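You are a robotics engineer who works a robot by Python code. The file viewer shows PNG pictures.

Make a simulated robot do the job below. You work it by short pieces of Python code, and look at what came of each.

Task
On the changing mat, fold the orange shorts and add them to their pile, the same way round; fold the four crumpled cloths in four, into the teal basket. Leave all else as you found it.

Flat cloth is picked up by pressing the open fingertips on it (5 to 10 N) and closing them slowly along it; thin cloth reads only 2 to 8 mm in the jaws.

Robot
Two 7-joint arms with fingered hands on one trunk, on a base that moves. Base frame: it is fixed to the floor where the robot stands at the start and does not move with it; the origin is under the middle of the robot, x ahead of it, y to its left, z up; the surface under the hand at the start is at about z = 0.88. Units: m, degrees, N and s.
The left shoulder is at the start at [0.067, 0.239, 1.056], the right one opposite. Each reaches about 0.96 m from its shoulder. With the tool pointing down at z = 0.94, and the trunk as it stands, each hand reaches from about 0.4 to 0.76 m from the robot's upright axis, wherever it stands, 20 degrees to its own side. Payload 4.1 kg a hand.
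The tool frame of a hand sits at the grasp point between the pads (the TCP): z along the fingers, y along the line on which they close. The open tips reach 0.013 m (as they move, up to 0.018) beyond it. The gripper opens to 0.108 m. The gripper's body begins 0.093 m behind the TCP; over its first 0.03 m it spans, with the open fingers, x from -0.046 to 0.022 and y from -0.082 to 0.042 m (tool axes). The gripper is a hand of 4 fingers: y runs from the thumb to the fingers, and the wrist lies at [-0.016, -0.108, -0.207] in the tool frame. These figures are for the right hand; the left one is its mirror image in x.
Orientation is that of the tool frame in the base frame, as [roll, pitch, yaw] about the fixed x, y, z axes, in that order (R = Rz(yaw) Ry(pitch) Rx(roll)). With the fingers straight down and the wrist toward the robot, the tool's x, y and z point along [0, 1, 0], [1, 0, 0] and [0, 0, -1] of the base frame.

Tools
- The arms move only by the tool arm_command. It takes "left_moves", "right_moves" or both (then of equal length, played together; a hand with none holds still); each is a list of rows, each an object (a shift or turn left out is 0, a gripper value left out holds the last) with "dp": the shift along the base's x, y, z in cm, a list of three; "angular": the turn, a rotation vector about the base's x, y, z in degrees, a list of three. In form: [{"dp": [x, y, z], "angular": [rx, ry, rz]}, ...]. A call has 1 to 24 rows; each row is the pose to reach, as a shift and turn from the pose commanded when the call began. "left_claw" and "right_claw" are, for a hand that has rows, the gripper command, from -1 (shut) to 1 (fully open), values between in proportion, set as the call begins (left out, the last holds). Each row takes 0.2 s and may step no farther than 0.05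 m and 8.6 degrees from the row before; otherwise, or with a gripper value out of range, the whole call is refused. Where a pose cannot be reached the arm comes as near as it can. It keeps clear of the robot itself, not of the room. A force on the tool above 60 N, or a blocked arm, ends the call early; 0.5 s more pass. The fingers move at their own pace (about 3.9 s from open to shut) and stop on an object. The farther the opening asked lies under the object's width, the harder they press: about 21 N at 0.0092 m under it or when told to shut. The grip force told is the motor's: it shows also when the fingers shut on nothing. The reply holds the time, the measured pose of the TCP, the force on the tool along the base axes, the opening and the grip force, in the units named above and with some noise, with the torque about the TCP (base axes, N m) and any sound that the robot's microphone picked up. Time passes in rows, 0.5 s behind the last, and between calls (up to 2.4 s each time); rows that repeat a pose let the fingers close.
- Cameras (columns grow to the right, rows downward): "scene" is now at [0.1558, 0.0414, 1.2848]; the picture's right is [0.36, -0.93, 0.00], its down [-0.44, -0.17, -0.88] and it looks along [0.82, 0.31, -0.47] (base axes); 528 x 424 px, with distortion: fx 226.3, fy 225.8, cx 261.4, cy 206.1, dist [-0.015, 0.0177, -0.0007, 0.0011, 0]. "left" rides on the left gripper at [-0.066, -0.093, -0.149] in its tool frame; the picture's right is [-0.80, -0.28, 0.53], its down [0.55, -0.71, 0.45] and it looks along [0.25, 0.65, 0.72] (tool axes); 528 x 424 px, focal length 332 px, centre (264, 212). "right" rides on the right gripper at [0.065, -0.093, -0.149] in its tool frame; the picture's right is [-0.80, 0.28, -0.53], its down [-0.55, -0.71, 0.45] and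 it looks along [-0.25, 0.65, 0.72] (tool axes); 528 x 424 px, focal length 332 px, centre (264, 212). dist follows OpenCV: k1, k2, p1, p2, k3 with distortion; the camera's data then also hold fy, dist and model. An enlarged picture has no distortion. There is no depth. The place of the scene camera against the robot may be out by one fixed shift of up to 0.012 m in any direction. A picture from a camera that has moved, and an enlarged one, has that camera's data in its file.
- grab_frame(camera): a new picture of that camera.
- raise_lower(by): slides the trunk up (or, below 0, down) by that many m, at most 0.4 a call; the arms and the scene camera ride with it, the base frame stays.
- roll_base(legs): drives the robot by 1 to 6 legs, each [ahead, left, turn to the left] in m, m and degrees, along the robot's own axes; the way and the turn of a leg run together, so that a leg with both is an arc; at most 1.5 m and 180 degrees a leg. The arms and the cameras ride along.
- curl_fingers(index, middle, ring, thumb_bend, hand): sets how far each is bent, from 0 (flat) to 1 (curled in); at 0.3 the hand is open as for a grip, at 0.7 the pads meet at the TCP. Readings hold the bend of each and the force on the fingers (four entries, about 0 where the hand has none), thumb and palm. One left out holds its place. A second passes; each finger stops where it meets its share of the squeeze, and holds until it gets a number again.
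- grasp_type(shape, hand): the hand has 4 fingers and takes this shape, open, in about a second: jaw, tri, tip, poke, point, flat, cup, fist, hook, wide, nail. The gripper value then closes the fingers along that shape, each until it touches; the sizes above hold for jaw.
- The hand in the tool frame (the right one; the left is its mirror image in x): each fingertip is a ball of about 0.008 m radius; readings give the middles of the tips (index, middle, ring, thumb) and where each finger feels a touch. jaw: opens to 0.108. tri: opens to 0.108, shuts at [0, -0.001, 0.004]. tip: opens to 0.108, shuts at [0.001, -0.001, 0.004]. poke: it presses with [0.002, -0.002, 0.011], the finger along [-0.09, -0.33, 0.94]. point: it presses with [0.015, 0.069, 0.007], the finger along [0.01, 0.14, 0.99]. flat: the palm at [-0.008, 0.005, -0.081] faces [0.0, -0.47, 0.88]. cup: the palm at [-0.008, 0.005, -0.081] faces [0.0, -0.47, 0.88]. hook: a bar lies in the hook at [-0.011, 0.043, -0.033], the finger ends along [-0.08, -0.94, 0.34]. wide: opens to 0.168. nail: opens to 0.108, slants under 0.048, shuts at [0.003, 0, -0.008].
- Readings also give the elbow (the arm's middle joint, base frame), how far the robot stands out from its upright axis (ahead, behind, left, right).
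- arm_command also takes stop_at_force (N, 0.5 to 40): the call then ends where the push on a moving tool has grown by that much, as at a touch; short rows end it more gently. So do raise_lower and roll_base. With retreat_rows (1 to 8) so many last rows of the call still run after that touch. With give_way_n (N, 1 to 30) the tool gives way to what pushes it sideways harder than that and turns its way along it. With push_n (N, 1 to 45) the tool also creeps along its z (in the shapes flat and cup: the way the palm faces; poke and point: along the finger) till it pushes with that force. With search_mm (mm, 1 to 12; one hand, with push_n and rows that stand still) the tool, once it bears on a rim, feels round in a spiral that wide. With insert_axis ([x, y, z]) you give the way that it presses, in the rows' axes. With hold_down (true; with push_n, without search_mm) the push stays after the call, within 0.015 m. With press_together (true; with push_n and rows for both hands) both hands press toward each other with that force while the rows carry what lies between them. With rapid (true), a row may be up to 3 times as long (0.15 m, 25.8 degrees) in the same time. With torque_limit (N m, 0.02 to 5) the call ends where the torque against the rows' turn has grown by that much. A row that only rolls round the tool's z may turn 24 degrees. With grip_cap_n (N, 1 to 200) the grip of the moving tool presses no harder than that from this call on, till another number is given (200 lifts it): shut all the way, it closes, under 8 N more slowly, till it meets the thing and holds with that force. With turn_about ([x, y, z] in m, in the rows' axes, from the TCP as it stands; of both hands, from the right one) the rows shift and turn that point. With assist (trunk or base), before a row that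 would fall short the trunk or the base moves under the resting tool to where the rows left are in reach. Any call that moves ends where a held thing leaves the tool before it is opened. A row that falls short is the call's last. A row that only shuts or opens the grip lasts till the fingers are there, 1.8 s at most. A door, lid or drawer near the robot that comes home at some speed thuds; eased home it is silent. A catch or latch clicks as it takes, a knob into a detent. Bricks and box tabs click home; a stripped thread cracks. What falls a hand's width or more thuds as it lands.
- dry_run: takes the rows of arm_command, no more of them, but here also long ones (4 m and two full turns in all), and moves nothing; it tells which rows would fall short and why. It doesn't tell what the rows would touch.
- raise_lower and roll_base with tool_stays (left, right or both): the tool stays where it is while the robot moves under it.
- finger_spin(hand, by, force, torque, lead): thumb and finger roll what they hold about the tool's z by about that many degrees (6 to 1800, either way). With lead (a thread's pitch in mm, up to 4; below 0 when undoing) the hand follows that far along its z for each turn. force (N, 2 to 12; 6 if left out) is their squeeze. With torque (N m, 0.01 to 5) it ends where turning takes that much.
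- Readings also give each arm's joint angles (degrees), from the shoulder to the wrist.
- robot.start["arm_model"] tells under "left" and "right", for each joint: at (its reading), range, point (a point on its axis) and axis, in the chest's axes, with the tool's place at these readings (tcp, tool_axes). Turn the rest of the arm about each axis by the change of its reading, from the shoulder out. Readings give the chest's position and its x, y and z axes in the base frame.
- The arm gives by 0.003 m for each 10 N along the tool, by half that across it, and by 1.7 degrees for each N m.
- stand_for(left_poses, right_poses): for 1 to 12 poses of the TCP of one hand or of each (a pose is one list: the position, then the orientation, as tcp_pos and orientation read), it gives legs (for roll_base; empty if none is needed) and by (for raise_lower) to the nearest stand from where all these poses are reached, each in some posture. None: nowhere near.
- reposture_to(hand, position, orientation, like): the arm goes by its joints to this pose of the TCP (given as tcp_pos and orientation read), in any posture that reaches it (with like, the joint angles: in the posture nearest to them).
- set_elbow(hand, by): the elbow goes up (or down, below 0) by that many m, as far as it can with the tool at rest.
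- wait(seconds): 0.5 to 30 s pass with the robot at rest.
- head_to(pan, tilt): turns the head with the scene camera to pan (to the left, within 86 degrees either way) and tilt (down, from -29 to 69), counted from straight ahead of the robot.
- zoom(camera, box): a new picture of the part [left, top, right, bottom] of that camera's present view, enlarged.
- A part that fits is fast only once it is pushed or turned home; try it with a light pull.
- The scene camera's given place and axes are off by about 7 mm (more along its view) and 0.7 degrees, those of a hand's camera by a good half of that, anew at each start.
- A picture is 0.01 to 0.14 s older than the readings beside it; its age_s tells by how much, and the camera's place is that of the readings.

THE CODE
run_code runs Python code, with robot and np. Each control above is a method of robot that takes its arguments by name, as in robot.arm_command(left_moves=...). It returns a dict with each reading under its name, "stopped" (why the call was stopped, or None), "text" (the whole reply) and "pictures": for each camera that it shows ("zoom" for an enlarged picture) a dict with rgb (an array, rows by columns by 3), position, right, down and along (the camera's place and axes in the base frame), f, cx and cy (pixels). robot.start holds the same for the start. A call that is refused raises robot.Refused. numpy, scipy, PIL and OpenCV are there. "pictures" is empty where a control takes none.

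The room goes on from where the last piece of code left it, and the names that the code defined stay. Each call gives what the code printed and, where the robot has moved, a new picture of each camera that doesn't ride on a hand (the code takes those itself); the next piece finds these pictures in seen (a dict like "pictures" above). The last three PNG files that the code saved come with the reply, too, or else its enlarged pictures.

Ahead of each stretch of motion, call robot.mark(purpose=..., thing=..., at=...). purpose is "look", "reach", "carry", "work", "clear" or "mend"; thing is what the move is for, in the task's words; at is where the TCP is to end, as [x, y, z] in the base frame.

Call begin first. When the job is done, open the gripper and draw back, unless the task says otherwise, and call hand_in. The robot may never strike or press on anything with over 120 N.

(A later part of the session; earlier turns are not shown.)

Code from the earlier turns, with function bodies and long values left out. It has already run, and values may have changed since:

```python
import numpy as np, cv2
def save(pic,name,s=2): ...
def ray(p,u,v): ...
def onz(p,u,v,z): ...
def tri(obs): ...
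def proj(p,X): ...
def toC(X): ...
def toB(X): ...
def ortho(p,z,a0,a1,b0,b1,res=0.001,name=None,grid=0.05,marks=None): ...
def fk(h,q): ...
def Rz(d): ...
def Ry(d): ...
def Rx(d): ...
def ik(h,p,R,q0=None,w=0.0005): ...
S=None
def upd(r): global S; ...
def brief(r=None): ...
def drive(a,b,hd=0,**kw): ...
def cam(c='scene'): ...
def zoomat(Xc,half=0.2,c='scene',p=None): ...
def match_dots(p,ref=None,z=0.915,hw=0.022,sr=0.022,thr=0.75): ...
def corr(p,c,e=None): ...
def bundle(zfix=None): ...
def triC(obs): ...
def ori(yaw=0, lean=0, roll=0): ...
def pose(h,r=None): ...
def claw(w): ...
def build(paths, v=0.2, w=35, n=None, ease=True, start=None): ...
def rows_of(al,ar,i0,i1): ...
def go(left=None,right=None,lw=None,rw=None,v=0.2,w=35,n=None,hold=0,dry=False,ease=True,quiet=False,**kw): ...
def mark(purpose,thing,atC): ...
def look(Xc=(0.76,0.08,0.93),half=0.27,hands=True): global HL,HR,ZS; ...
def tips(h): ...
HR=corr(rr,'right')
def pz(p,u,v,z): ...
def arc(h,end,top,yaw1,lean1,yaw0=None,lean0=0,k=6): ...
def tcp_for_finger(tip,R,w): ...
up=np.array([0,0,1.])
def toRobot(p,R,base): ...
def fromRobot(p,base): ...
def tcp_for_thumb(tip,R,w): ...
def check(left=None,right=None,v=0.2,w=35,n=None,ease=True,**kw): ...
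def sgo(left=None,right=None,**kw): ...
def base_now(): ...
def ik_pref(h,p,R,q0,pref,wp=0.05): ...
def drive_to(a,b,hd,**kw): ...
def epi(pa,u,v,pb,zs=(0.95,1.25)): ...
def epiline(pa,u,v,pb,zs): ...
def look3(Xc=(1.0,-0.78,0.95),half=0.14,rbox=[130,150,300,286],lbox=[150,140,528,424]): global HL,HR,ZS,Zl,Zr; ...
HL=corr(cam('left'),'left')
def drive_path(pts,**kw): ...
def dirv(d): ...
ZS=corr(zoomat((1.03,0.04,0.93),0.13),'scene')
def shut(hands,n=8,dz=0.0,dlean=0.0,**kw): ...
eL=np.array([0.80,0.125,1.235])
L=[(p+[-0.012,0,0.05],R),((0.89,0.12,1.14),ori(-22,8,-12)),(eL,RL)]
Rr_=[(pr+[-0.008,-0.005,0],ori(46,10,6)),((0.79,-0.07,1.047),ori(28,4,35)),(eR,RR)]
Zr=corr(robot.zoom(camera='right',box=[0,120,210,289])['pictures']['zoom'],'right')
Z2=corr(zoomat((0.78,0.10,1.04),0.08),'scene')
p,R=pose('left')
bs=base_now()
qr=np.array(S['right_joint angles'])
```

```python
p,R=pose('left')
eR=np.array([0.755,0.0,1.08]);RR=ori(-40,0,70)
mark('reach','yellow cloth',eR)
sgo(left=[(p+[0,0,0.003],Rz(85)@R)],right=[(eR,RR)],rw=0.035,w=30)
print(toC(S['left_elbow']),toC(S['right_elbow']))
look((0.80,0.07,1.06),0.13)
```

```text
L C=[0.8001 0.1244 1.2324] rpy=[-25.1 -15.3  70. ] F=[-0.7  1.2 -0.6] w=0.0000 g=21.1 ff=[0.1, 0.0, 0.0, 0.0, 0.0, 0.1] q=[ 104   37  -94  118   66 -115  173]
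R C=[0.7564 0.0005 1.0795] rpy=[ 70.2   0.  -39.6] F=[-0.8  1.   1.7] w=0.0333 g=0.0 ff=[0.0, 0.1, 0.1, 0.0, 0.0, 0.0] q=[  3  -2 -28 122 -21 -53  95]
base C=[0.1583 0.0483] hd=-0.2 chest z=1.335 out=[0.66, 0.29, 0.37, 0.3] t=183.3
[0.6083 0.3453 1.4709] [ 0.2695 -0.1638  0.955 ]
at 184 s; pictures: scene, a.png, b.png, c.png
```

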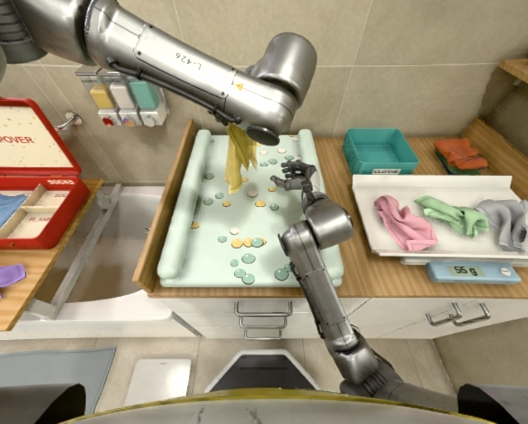

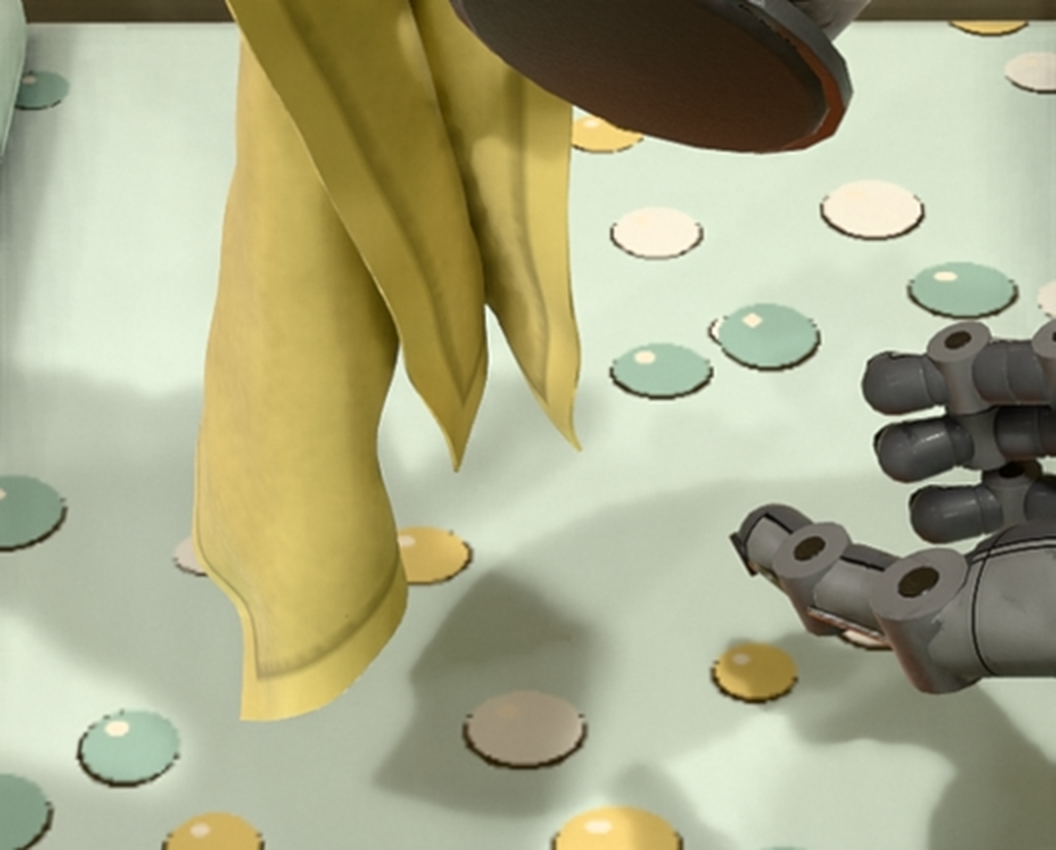

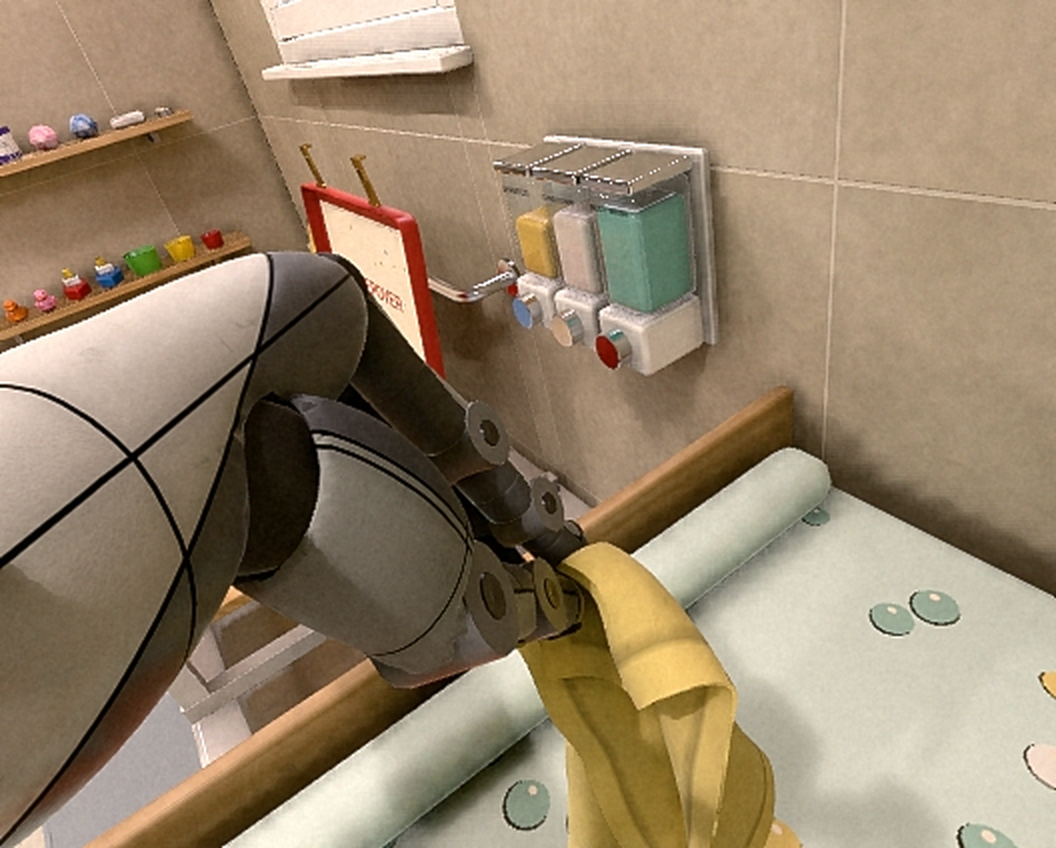

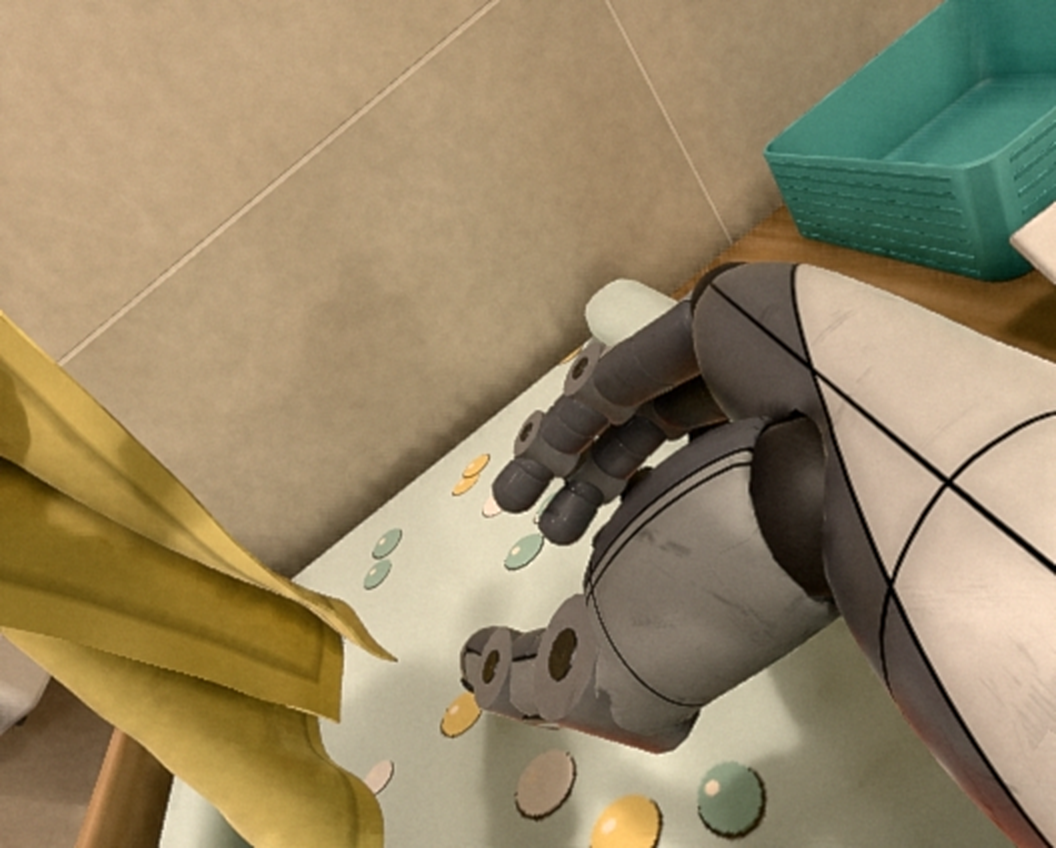

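```python
print('B',triC([(ZS,581,451),(HR,397,661)]))
print('D',triC([(ZS,457,472),(HR,340,722)]))
Z2=corr(zoomat((0.80,0.07,1.07),0.06),'scene');save(Z2,'a.png')
Zr=corr(robot.zoom(camera='right',box=[40,210,240,371])['pictures']['zoom'],'right');save(Zr,'c.png')
```

```text
B (array([0.7945, 0.064 , 1.0524]), array([0.0008, 0.0008]))
D (array([0.7934, 0.0949, 1.0471]), array([0.0002, 0.0002]))
at 186 s; pictures: a.png, c.png
```

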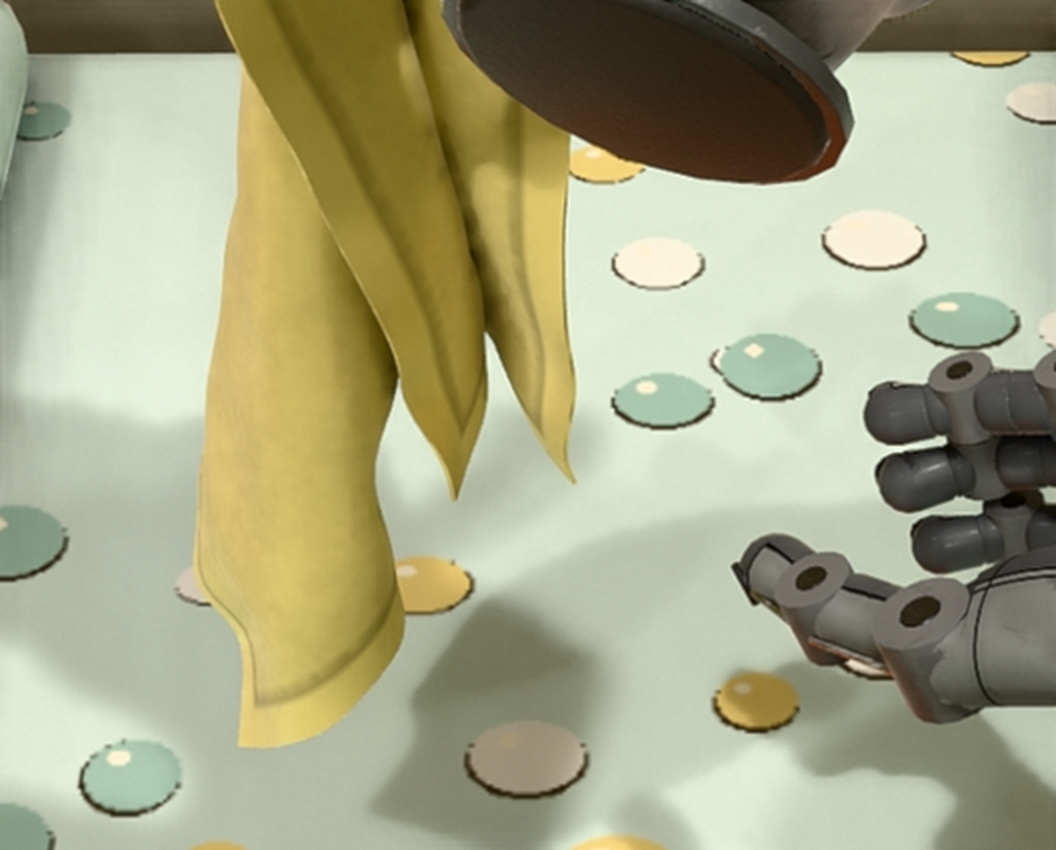

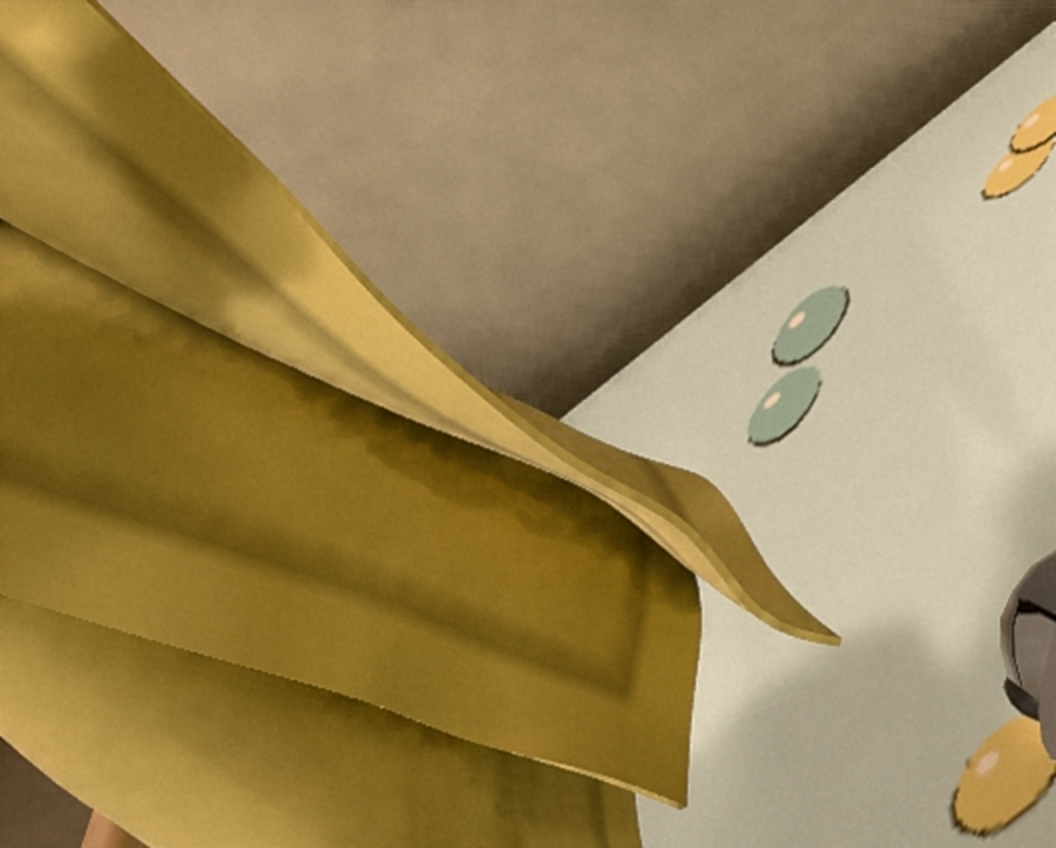

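```python
B,e=triC([(Z2,576,484),(Zr,840,641)]);print(B,e)
print('D',triC([(Z2,455,500),(Zr,686,806)]))
print('Din',triC([(Z2,463,433),(Zr,628,694)]))
cp=toC(Zr['position']);print(cp, np.degrees(np.arctan2(*(B-cp)[[1,0]])))
def curve3(p1,pts1,p2,pts2):
    # match points of polyline 1 with polyline 2 by the epipolar constraint
    P2=np.array(pts2,float);t=np.linspace(0,len(P2)-1,300);D=np.stack([np.interp(t,np.arange(len(P2)),P2[:,k]) for k in (0,1)],1)
    out=[]
    for u,v in pts1:
        rs=[triC([(p1,u,v),(p2,*d)]) for d in D];i=int(np.argmin([r[1].max() for r in rs]));out.append(rs[i][0]);print((u,v),D[i].round(),rs[i])
    return np.array(out)
E=curve3(Z2,[(570,450),(576,400),(570,340),(566,250),(568,180)],Zr,[(840,641),(790,627),(745,590),(690,525),(600,470),(500,398),(400,310),(300,200),(100,0)])
print();F=curve3(Z2,[(545,443),(515,390),(490,340)],Zr,[(840,641),(790,590),(750,535),(715,478)])
```

```text
[0.7968 0.0656 1.0493] [0.0007 0.0007]
D (array([0.7937, 0.0959, 1.0465]), array([0.001, 0.001]))
Din (array([0.8038, 0.0937, 1.0598]), array([0.0009, 0.0009]))
[ 0.6083 -0.0331  1.1952] 27.625642902858605
(570, 450) [757. 600.] (array([0.7933, 0.0665, 1.0649]), array([0., 0.]))
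(576, 400) [690. 525.] (array([0.7951, 0.0649, 1.0792]), array([0.0001, 0.0001]))
(570, 340) [575. 452.] (array([0.7945, 0.0659, 1.0982]), array([0.0001, 0.0001]))
(566, 250) [417. 325.] (array([0.7965, 0.0663, 1.123 ]), array([0., 0.]))
(568, 180) [318. 219.] (array([0.801 , 0.0657, 1.1389]), array([0.0001, 0.0001]))

(545, 443) [789. 589.] (array([0.8144, 0.0736, 1.0479]), array([0., 0.]))
(515, 390) [747. 530.] (array([0.8373, 0.082 , 1.0456]), array([0., 0.]))
(490, 340) [715. 479.] (array([0.8599, 0.0894, 1.0432]), array([0.0001, 0.0001]))
at 186 s; pictures: none, as the robot has not moved
```

```python
RR=ori(-50,0,70)
tipc=np.array([0.795,0.066,1.066])+dirv(22)*0.016
g=tipc-RR[:,2]*0.004
mark('reach','yellow cloth',g)
sgo(right=[(g-dirv(22)*0.036+up*0.003,RR),(g,RR)],rw=0.018,v=0.08)
print(tips('right'))
Z2=corr(zoomat((0.80,0.07,1.07),0.06),'scene');save(Z2,'a.png')
Zr=corr(robot.zoom(camera='right',box=[140,190,360,367])['pictures']['zoom'],'right');save(Zr,'c.png')
```

```text
L C=[0.7998 0.1245 1.2328] rpy=[-25.3 -15.3  69.9] F=[ 0.1  1.8 -0.7] w=0.0000 g=21.1 ff=[0.1, 0.0, 0.0, 0.0, 0.0, 0.0] q=[ 104   37  -94  118   66 -115  173]
R C=[0.8069 0.0693 1.0674] rpy=[ 69.9   0.2 -50.1] F=[-2.7  0.   1.4] w=0.0164 g=0.1 ff=[0.1, 0.0, 0.1, 0.0, 0.0, 0.0] q=[ 16   0 -40 103 -43 -60 128]
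base C=[0.1583 0.0483] hd=-0.1 chest z=1.335 out=[0.68, 0.29, 0.37, 0.31] t=187.6
[[0.8226 0.0619 1.0743]
 [0.8181 0.0564 1.0572]
 [0.8112 0.0497 1.0402]
 [0.7978 0.0842 1.0666]]
at 188 s; pictures: scene, a.png, c.png
```

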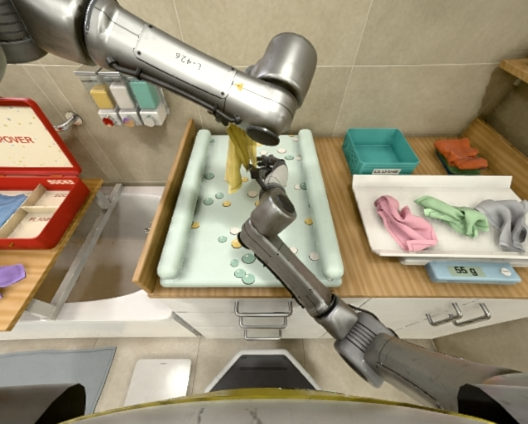

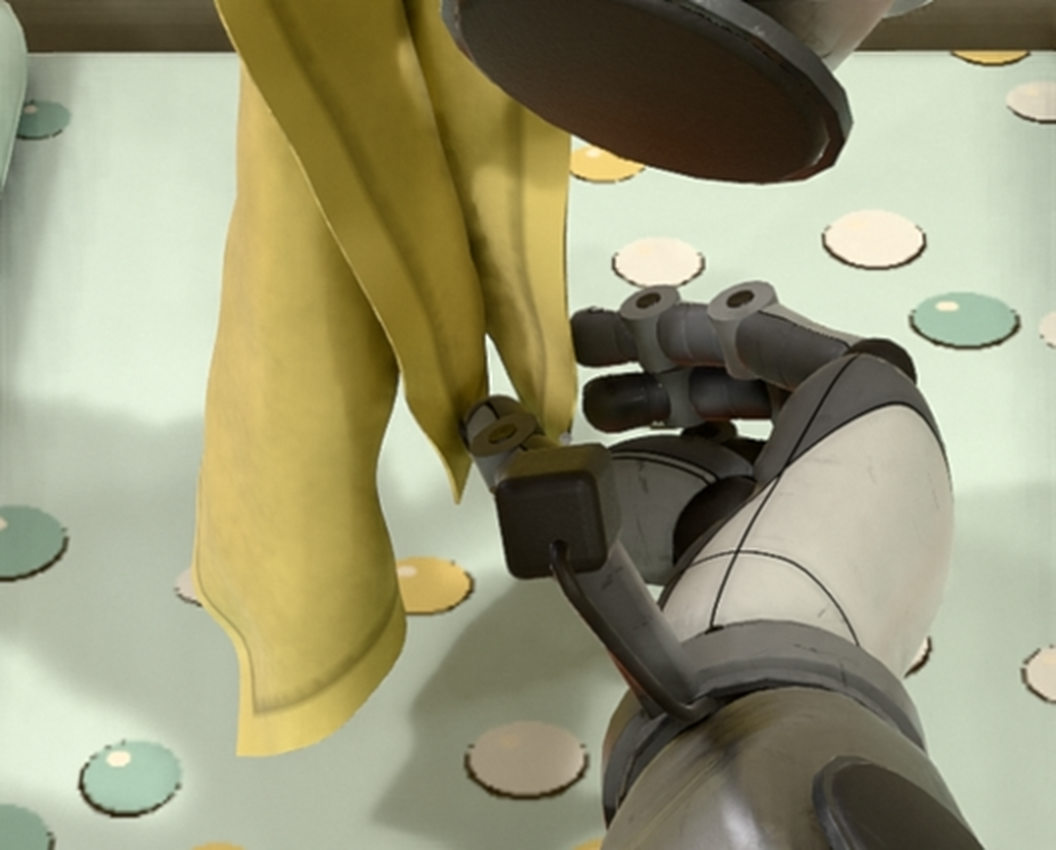

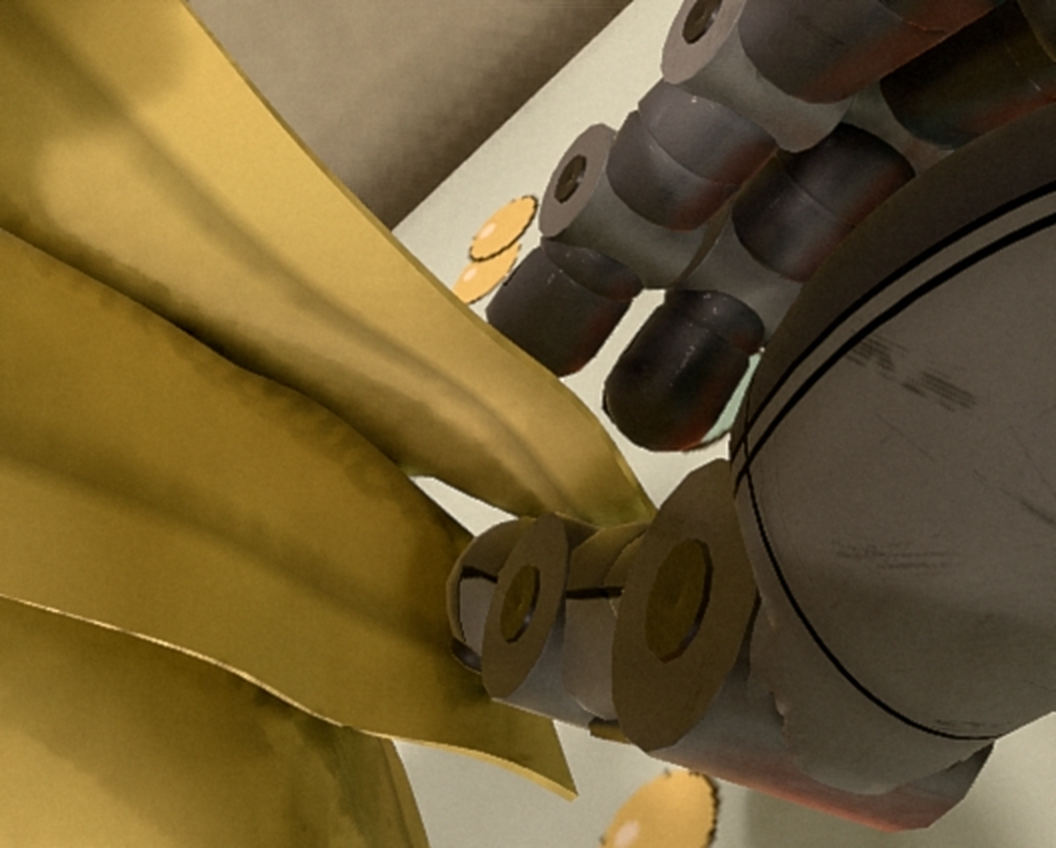

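```python
p,R=pose('right')
go(right=[(p+dirv(22)*0.002,R)],rw=0,n=2,hold=3,ease=False)
Z2=corr(zoomat((0.80,0.07,1.07),0.06),'scene');save(Z2,'a.png')
Zr=corr(robot.zoom(camera='right',box=[140,190,360,367])['pictures']['zoom'],'right');save(Zr,'c.png')
print(tips('right'))
```

```text
L C=[0.8003 0.1249 1.2326] rpy=[-25.3 -15.3  69.9] F=[-0.2  2.2 -0.3] w=0.0000 g=20.8 ff=[0.0, 0.0, 0.0, 0.0, 0.0, 0.1] q=[ 104   37  -94  118   66 -115  173]
R C=[0.8085 0.0698 1.0674] rpy=[ 69.9   0.2 -50. ] F=[-1.8  0.1  1.1] w=0.0000 g=21.0 ff=[0.0, 0.1, 0.0, 0.0, 0.0, 0.0] q=[ 18   2 -42 103 -42 -63 131]
base C=[0.1583 0.0483] hd=-0.2 chest z=1.335 out=[0.67, 0.29, 0.37, 0.31] t=191.9
[[0.8174 0.0714 1.0744]
 [0.8092 0.0672 1.0562]
 [0.8012 0.0644 1.0407]
 [0.8088 0.076  1.0673]]
at 192 s; pictures: scene, a.png, c.png
```

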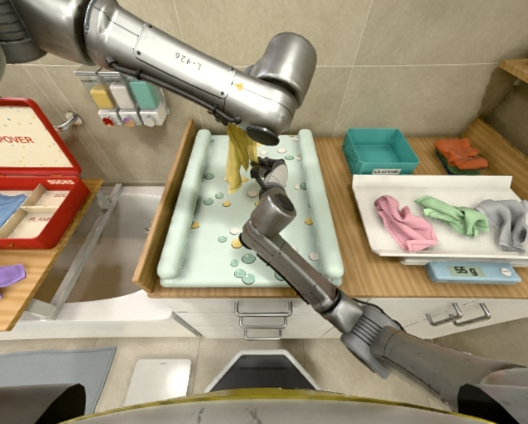

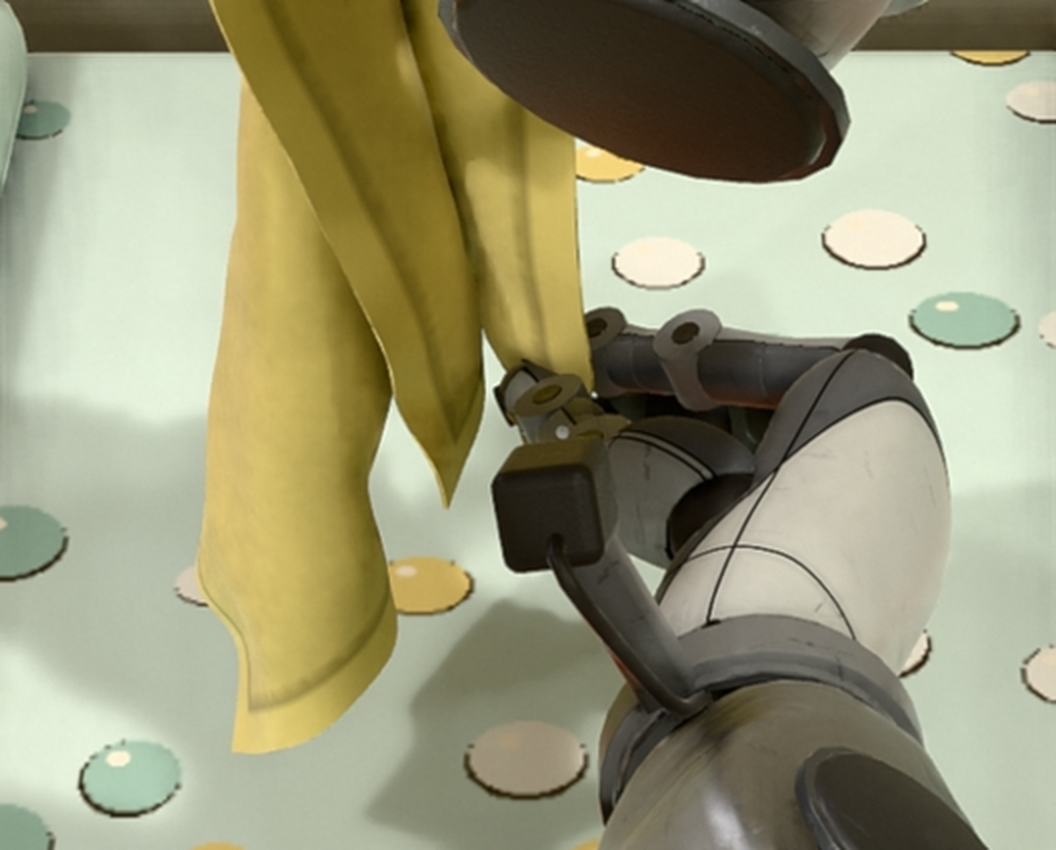

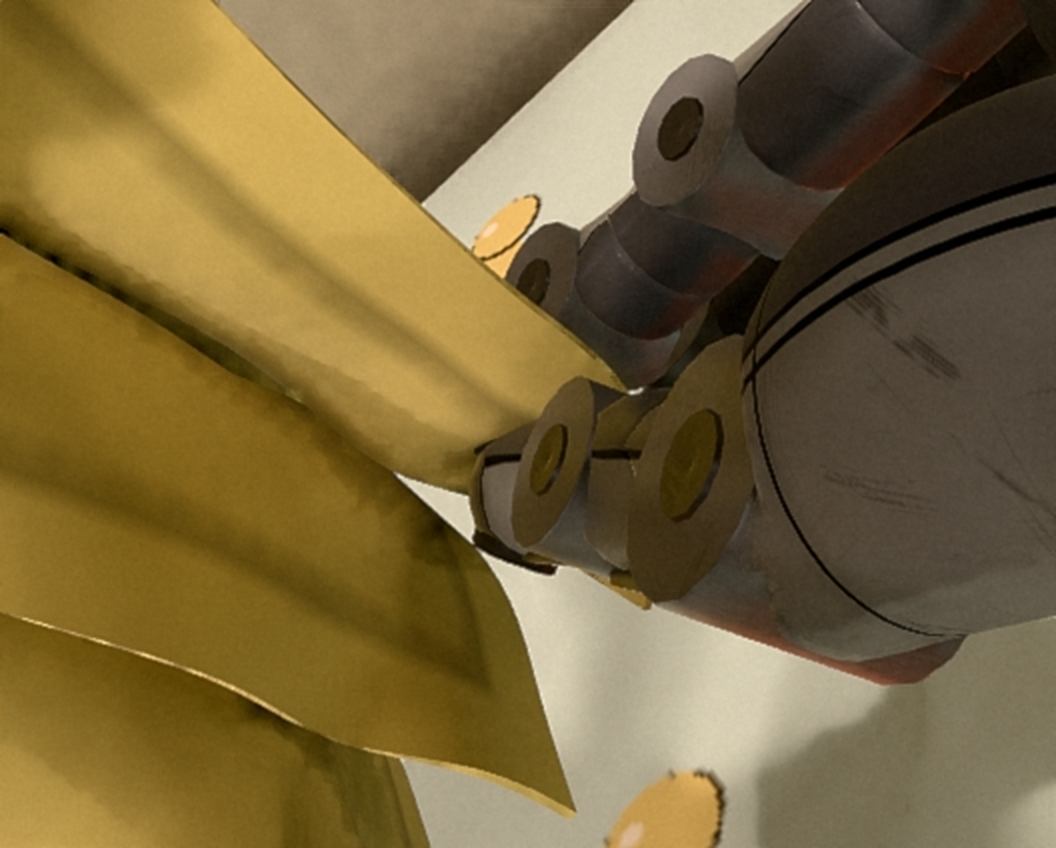

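```python
eL=np.array([0.71,0.175,1.165]);eR=np.array([0.71,-0.008,1.185])
RL=ori(-10,20,-12);RR=ori(8,22,15)
mark('work','yellow cloth',eR)
sgo(left=[(eL,RL)],right=[(eR,RR)],w=30)
print(toC(S['left_elbow']),toC(S['right_elbow']))
look((0.73,0.08,1.07),0.19)
```

```text
L C=[0.7097 0.1747 1.1651] rpy=[-11.9 -20.1  -9.5] F=[-1.1  1.1  0.1] w=0.0000 g=21.1 ff=[0.0, 0.1, 0.0, 0.1, 0.1, 0.1] q=[  96   73 -119  142    1  -55  125]
R C=[ 0.7097 -0.0082  1.1854] rpy=[ 14.9 -22.    8.1] F=[-1.2  1.2  0.2] w=0.0000 g=21.4 ff=[0.0, 0.1, 0.1, 0.0, 0.0, 0.0] q=[ 43  39 -48 142  14 -90  75]
base C=[0.1583 0.0483] hd=-0.1 chest z=1.336 out=[0.59, 0.29, 0.6, 0.5] t=195.9
[0.4868 0.5612 1.459 ] [ 0.5052 -0.3801  1.137 ]
at 197 s; pictures: scene, a.png, b.png, c.png
```

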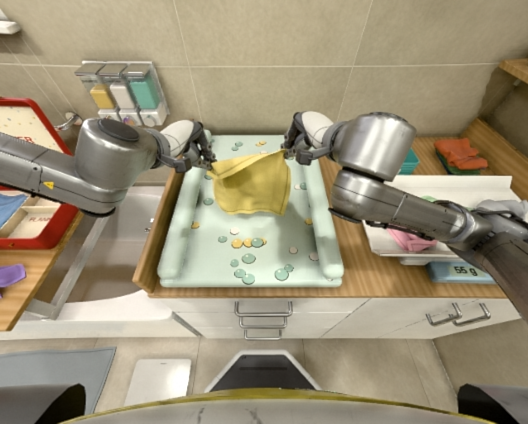

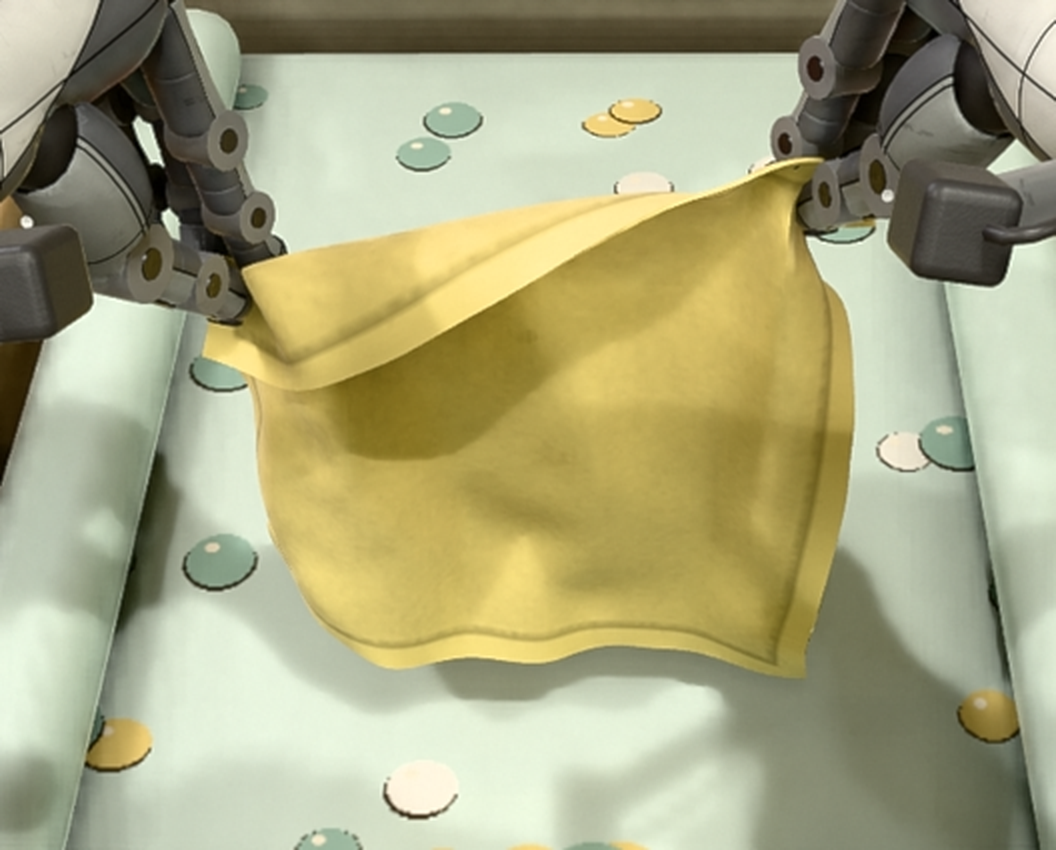

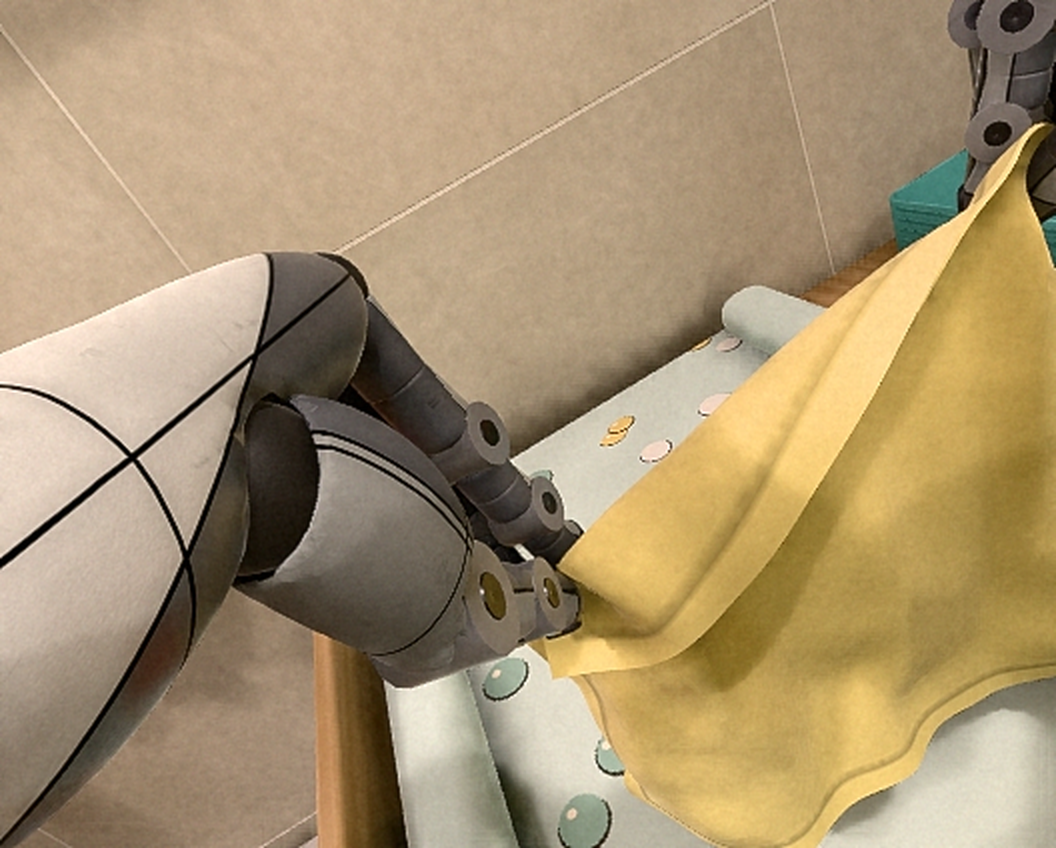

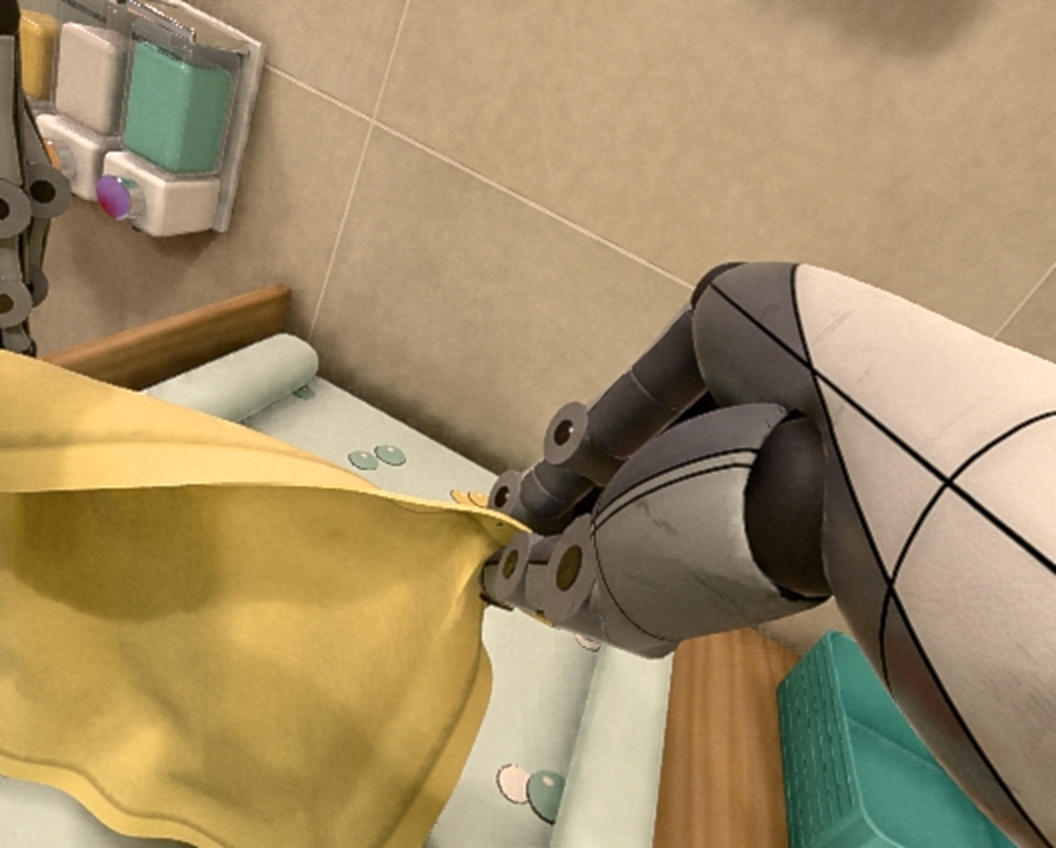

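```python
print('A',triC([(ZS,204,357),(HL,553,677)]))
print('bl',triC([(ZS,390,668),(HL,800,848)]))
for z in [0.93,0.95,0.97]: print('C',pz(ZS,805,678,z),'bl',pz(ZS,390,668,z))
E=curve3(ZS,[(470,658),(530,662),(620,645),(700,648)],HL,[(815,848),(830,818),(880,795),(918,770),(925,745),(965,705),(1010,686),(1055,678)])
E=curve3(ZS,[(850,320),(853,420),(835,540),(815,620)],HR,[(490,660),(490,700),(478,740),(455,795),(430,845)])
print(S['left_ft_force'],S['right_ft_force'])
Z2=corr(zoomat((0.73,0.15,1.05),0.1),'scene');save(Z2,'a.png')
Zl=corr(robot.zoom(camera='left',box=[230,260,434,424])['pictures']['zoom'],'left');save(Zl,'b.png')
```

```text
A (array([0.7074, 0.1892, 1.1223]), array([0.0004, 0.0004]))
bl (array([0.7049, 0.146 , 0.9535]), array([0.0012, 0.0012]))
C [ 0.7158 -0.0224  0.93  ] bl [0.7209 0.1508 0.93  ]
C [ 0.7015 -0.0199  0.95  ] bl [0.7064 0.1474 0.95  ]
C [ 0.6873 -0.0174  0.97  ] bl [0.692 0.144 0.97 ]
(470, 658) [857. 805.] (array([0.7049, 0.1144, 0.9589]), array([0., 0.]))
(530, 662) [905. 779.] (array([0.7042, 0.0905, 0.9572]), array([0.0001, 0.0001]))
(620, 645) [951. 719.] (array([0.7154, 0.0545, 0.9536]), array([0., 0.]))
(700, 648) [1027.  683.] (array([0.7057, 0.0227, 0.9645]), array([0., 0.]))
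(850, 320) [490. 700.] (array([ 0.7058, -0.0194,  1.1395]), array([0., 0.]))
(853, 420) [460. 783.] (array([ 0.7195, -0.0275,  1.0798]), array([0., 0.]))
(835, 540) [444. 816.] (array([ 0.8479, -0.0507,  0.8622]), array([0., 0.]))
(815, 620) [448. 809.] (array([ 1.2275, -0.1128,  0.3013]), array([0., 0.]))
[-1.4, 0.6, 0.1] [-1.5, 0.7, 0.2]
at 197 s; pictures: a.png, b.png
```

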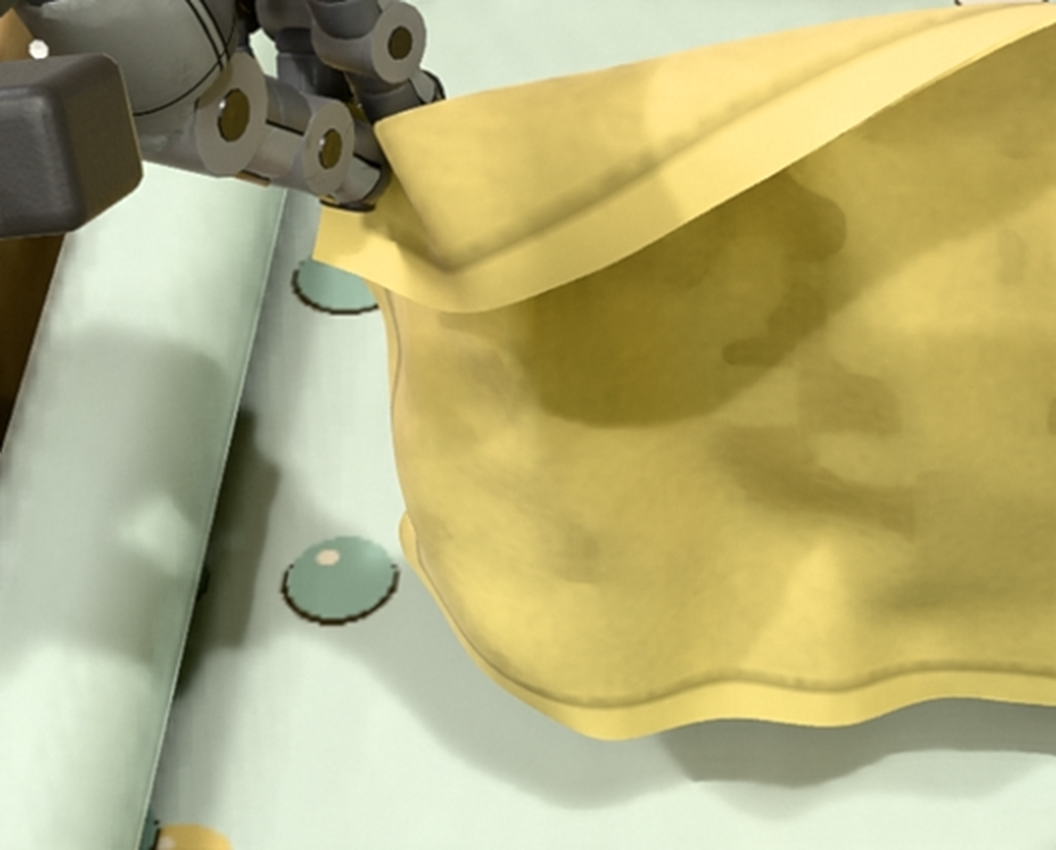

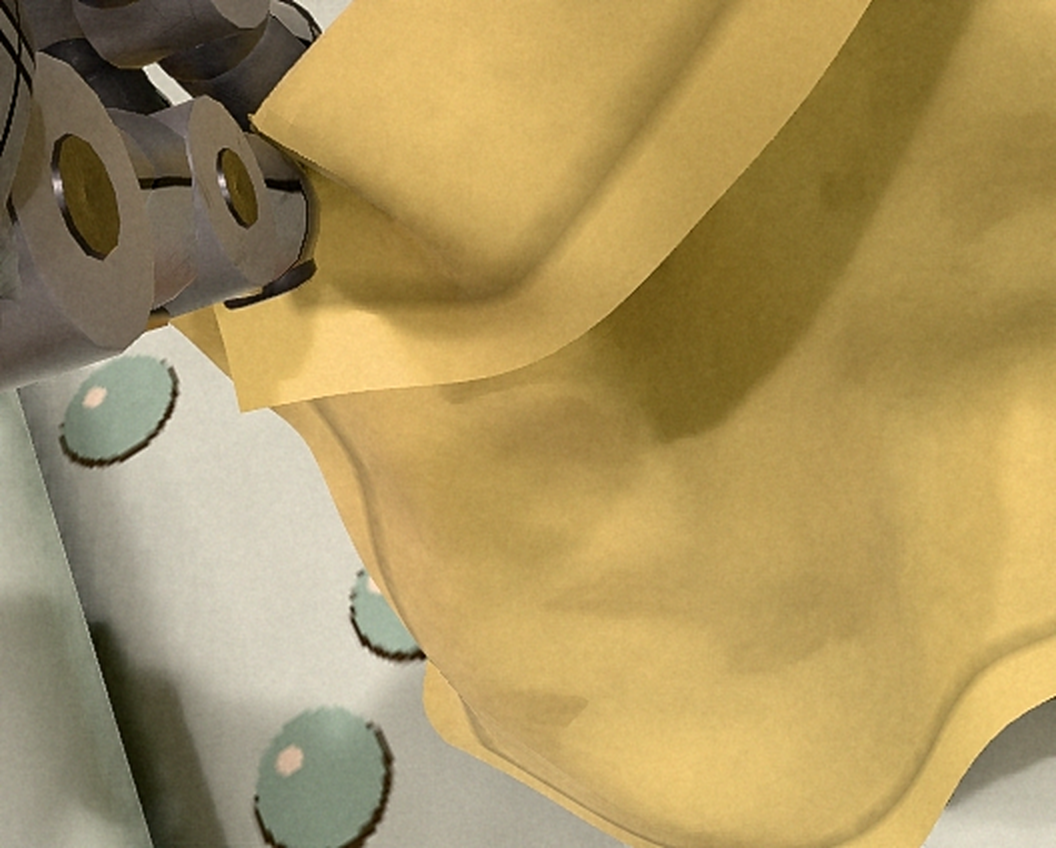

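```python
wp=[(0.725,1.145),(0.795,1.09),(0.875,1.025)]
L=[((a,0.181,z-0.02),ori(-8,l,-12)) for (a,z),l in zip(wp,[18,10,0])]
Rr_=[((a,-0.015,z),ori(6,l,13)) for (a,z),l in zip(wp,[20,12,5])]
mark('work','yellow cloth',Rr_[-1][0])
sgo(L,Rr_,v=0.12)
look((0.80,0.08,0.95),0.19)
```

```text
L C=[0.874  0.1802 1.0053] rpy=[-11.9  -0.2  -8.6] F=[-1.1  0.8  0.1] w=0.0000 g=20.4 ff=[0.1, 0.0, 0.1, 0.0, 0.1, 0.0] q=[  93   50 -126   98   27  -22  118]
R C=[ 0.8741 -0.0149  1.0252] rpy=[13.2 -5.2  6.1] F=[-0.7 -0.1  1.7] w=0.0000 g=21.0 ff=[0.0, 0.0, 0.0, 0.0, 0.0, 0.0] q=[ 47  33 -50 101  28 -68  64]
base C=[0.1583 0.0483] hd=-0.1 chest z=1.336 out=[0.77, 0.29, 0.49, 0.46] t=200.0
at 200 s; pictures: scene, a.png, b.png, c.png
```

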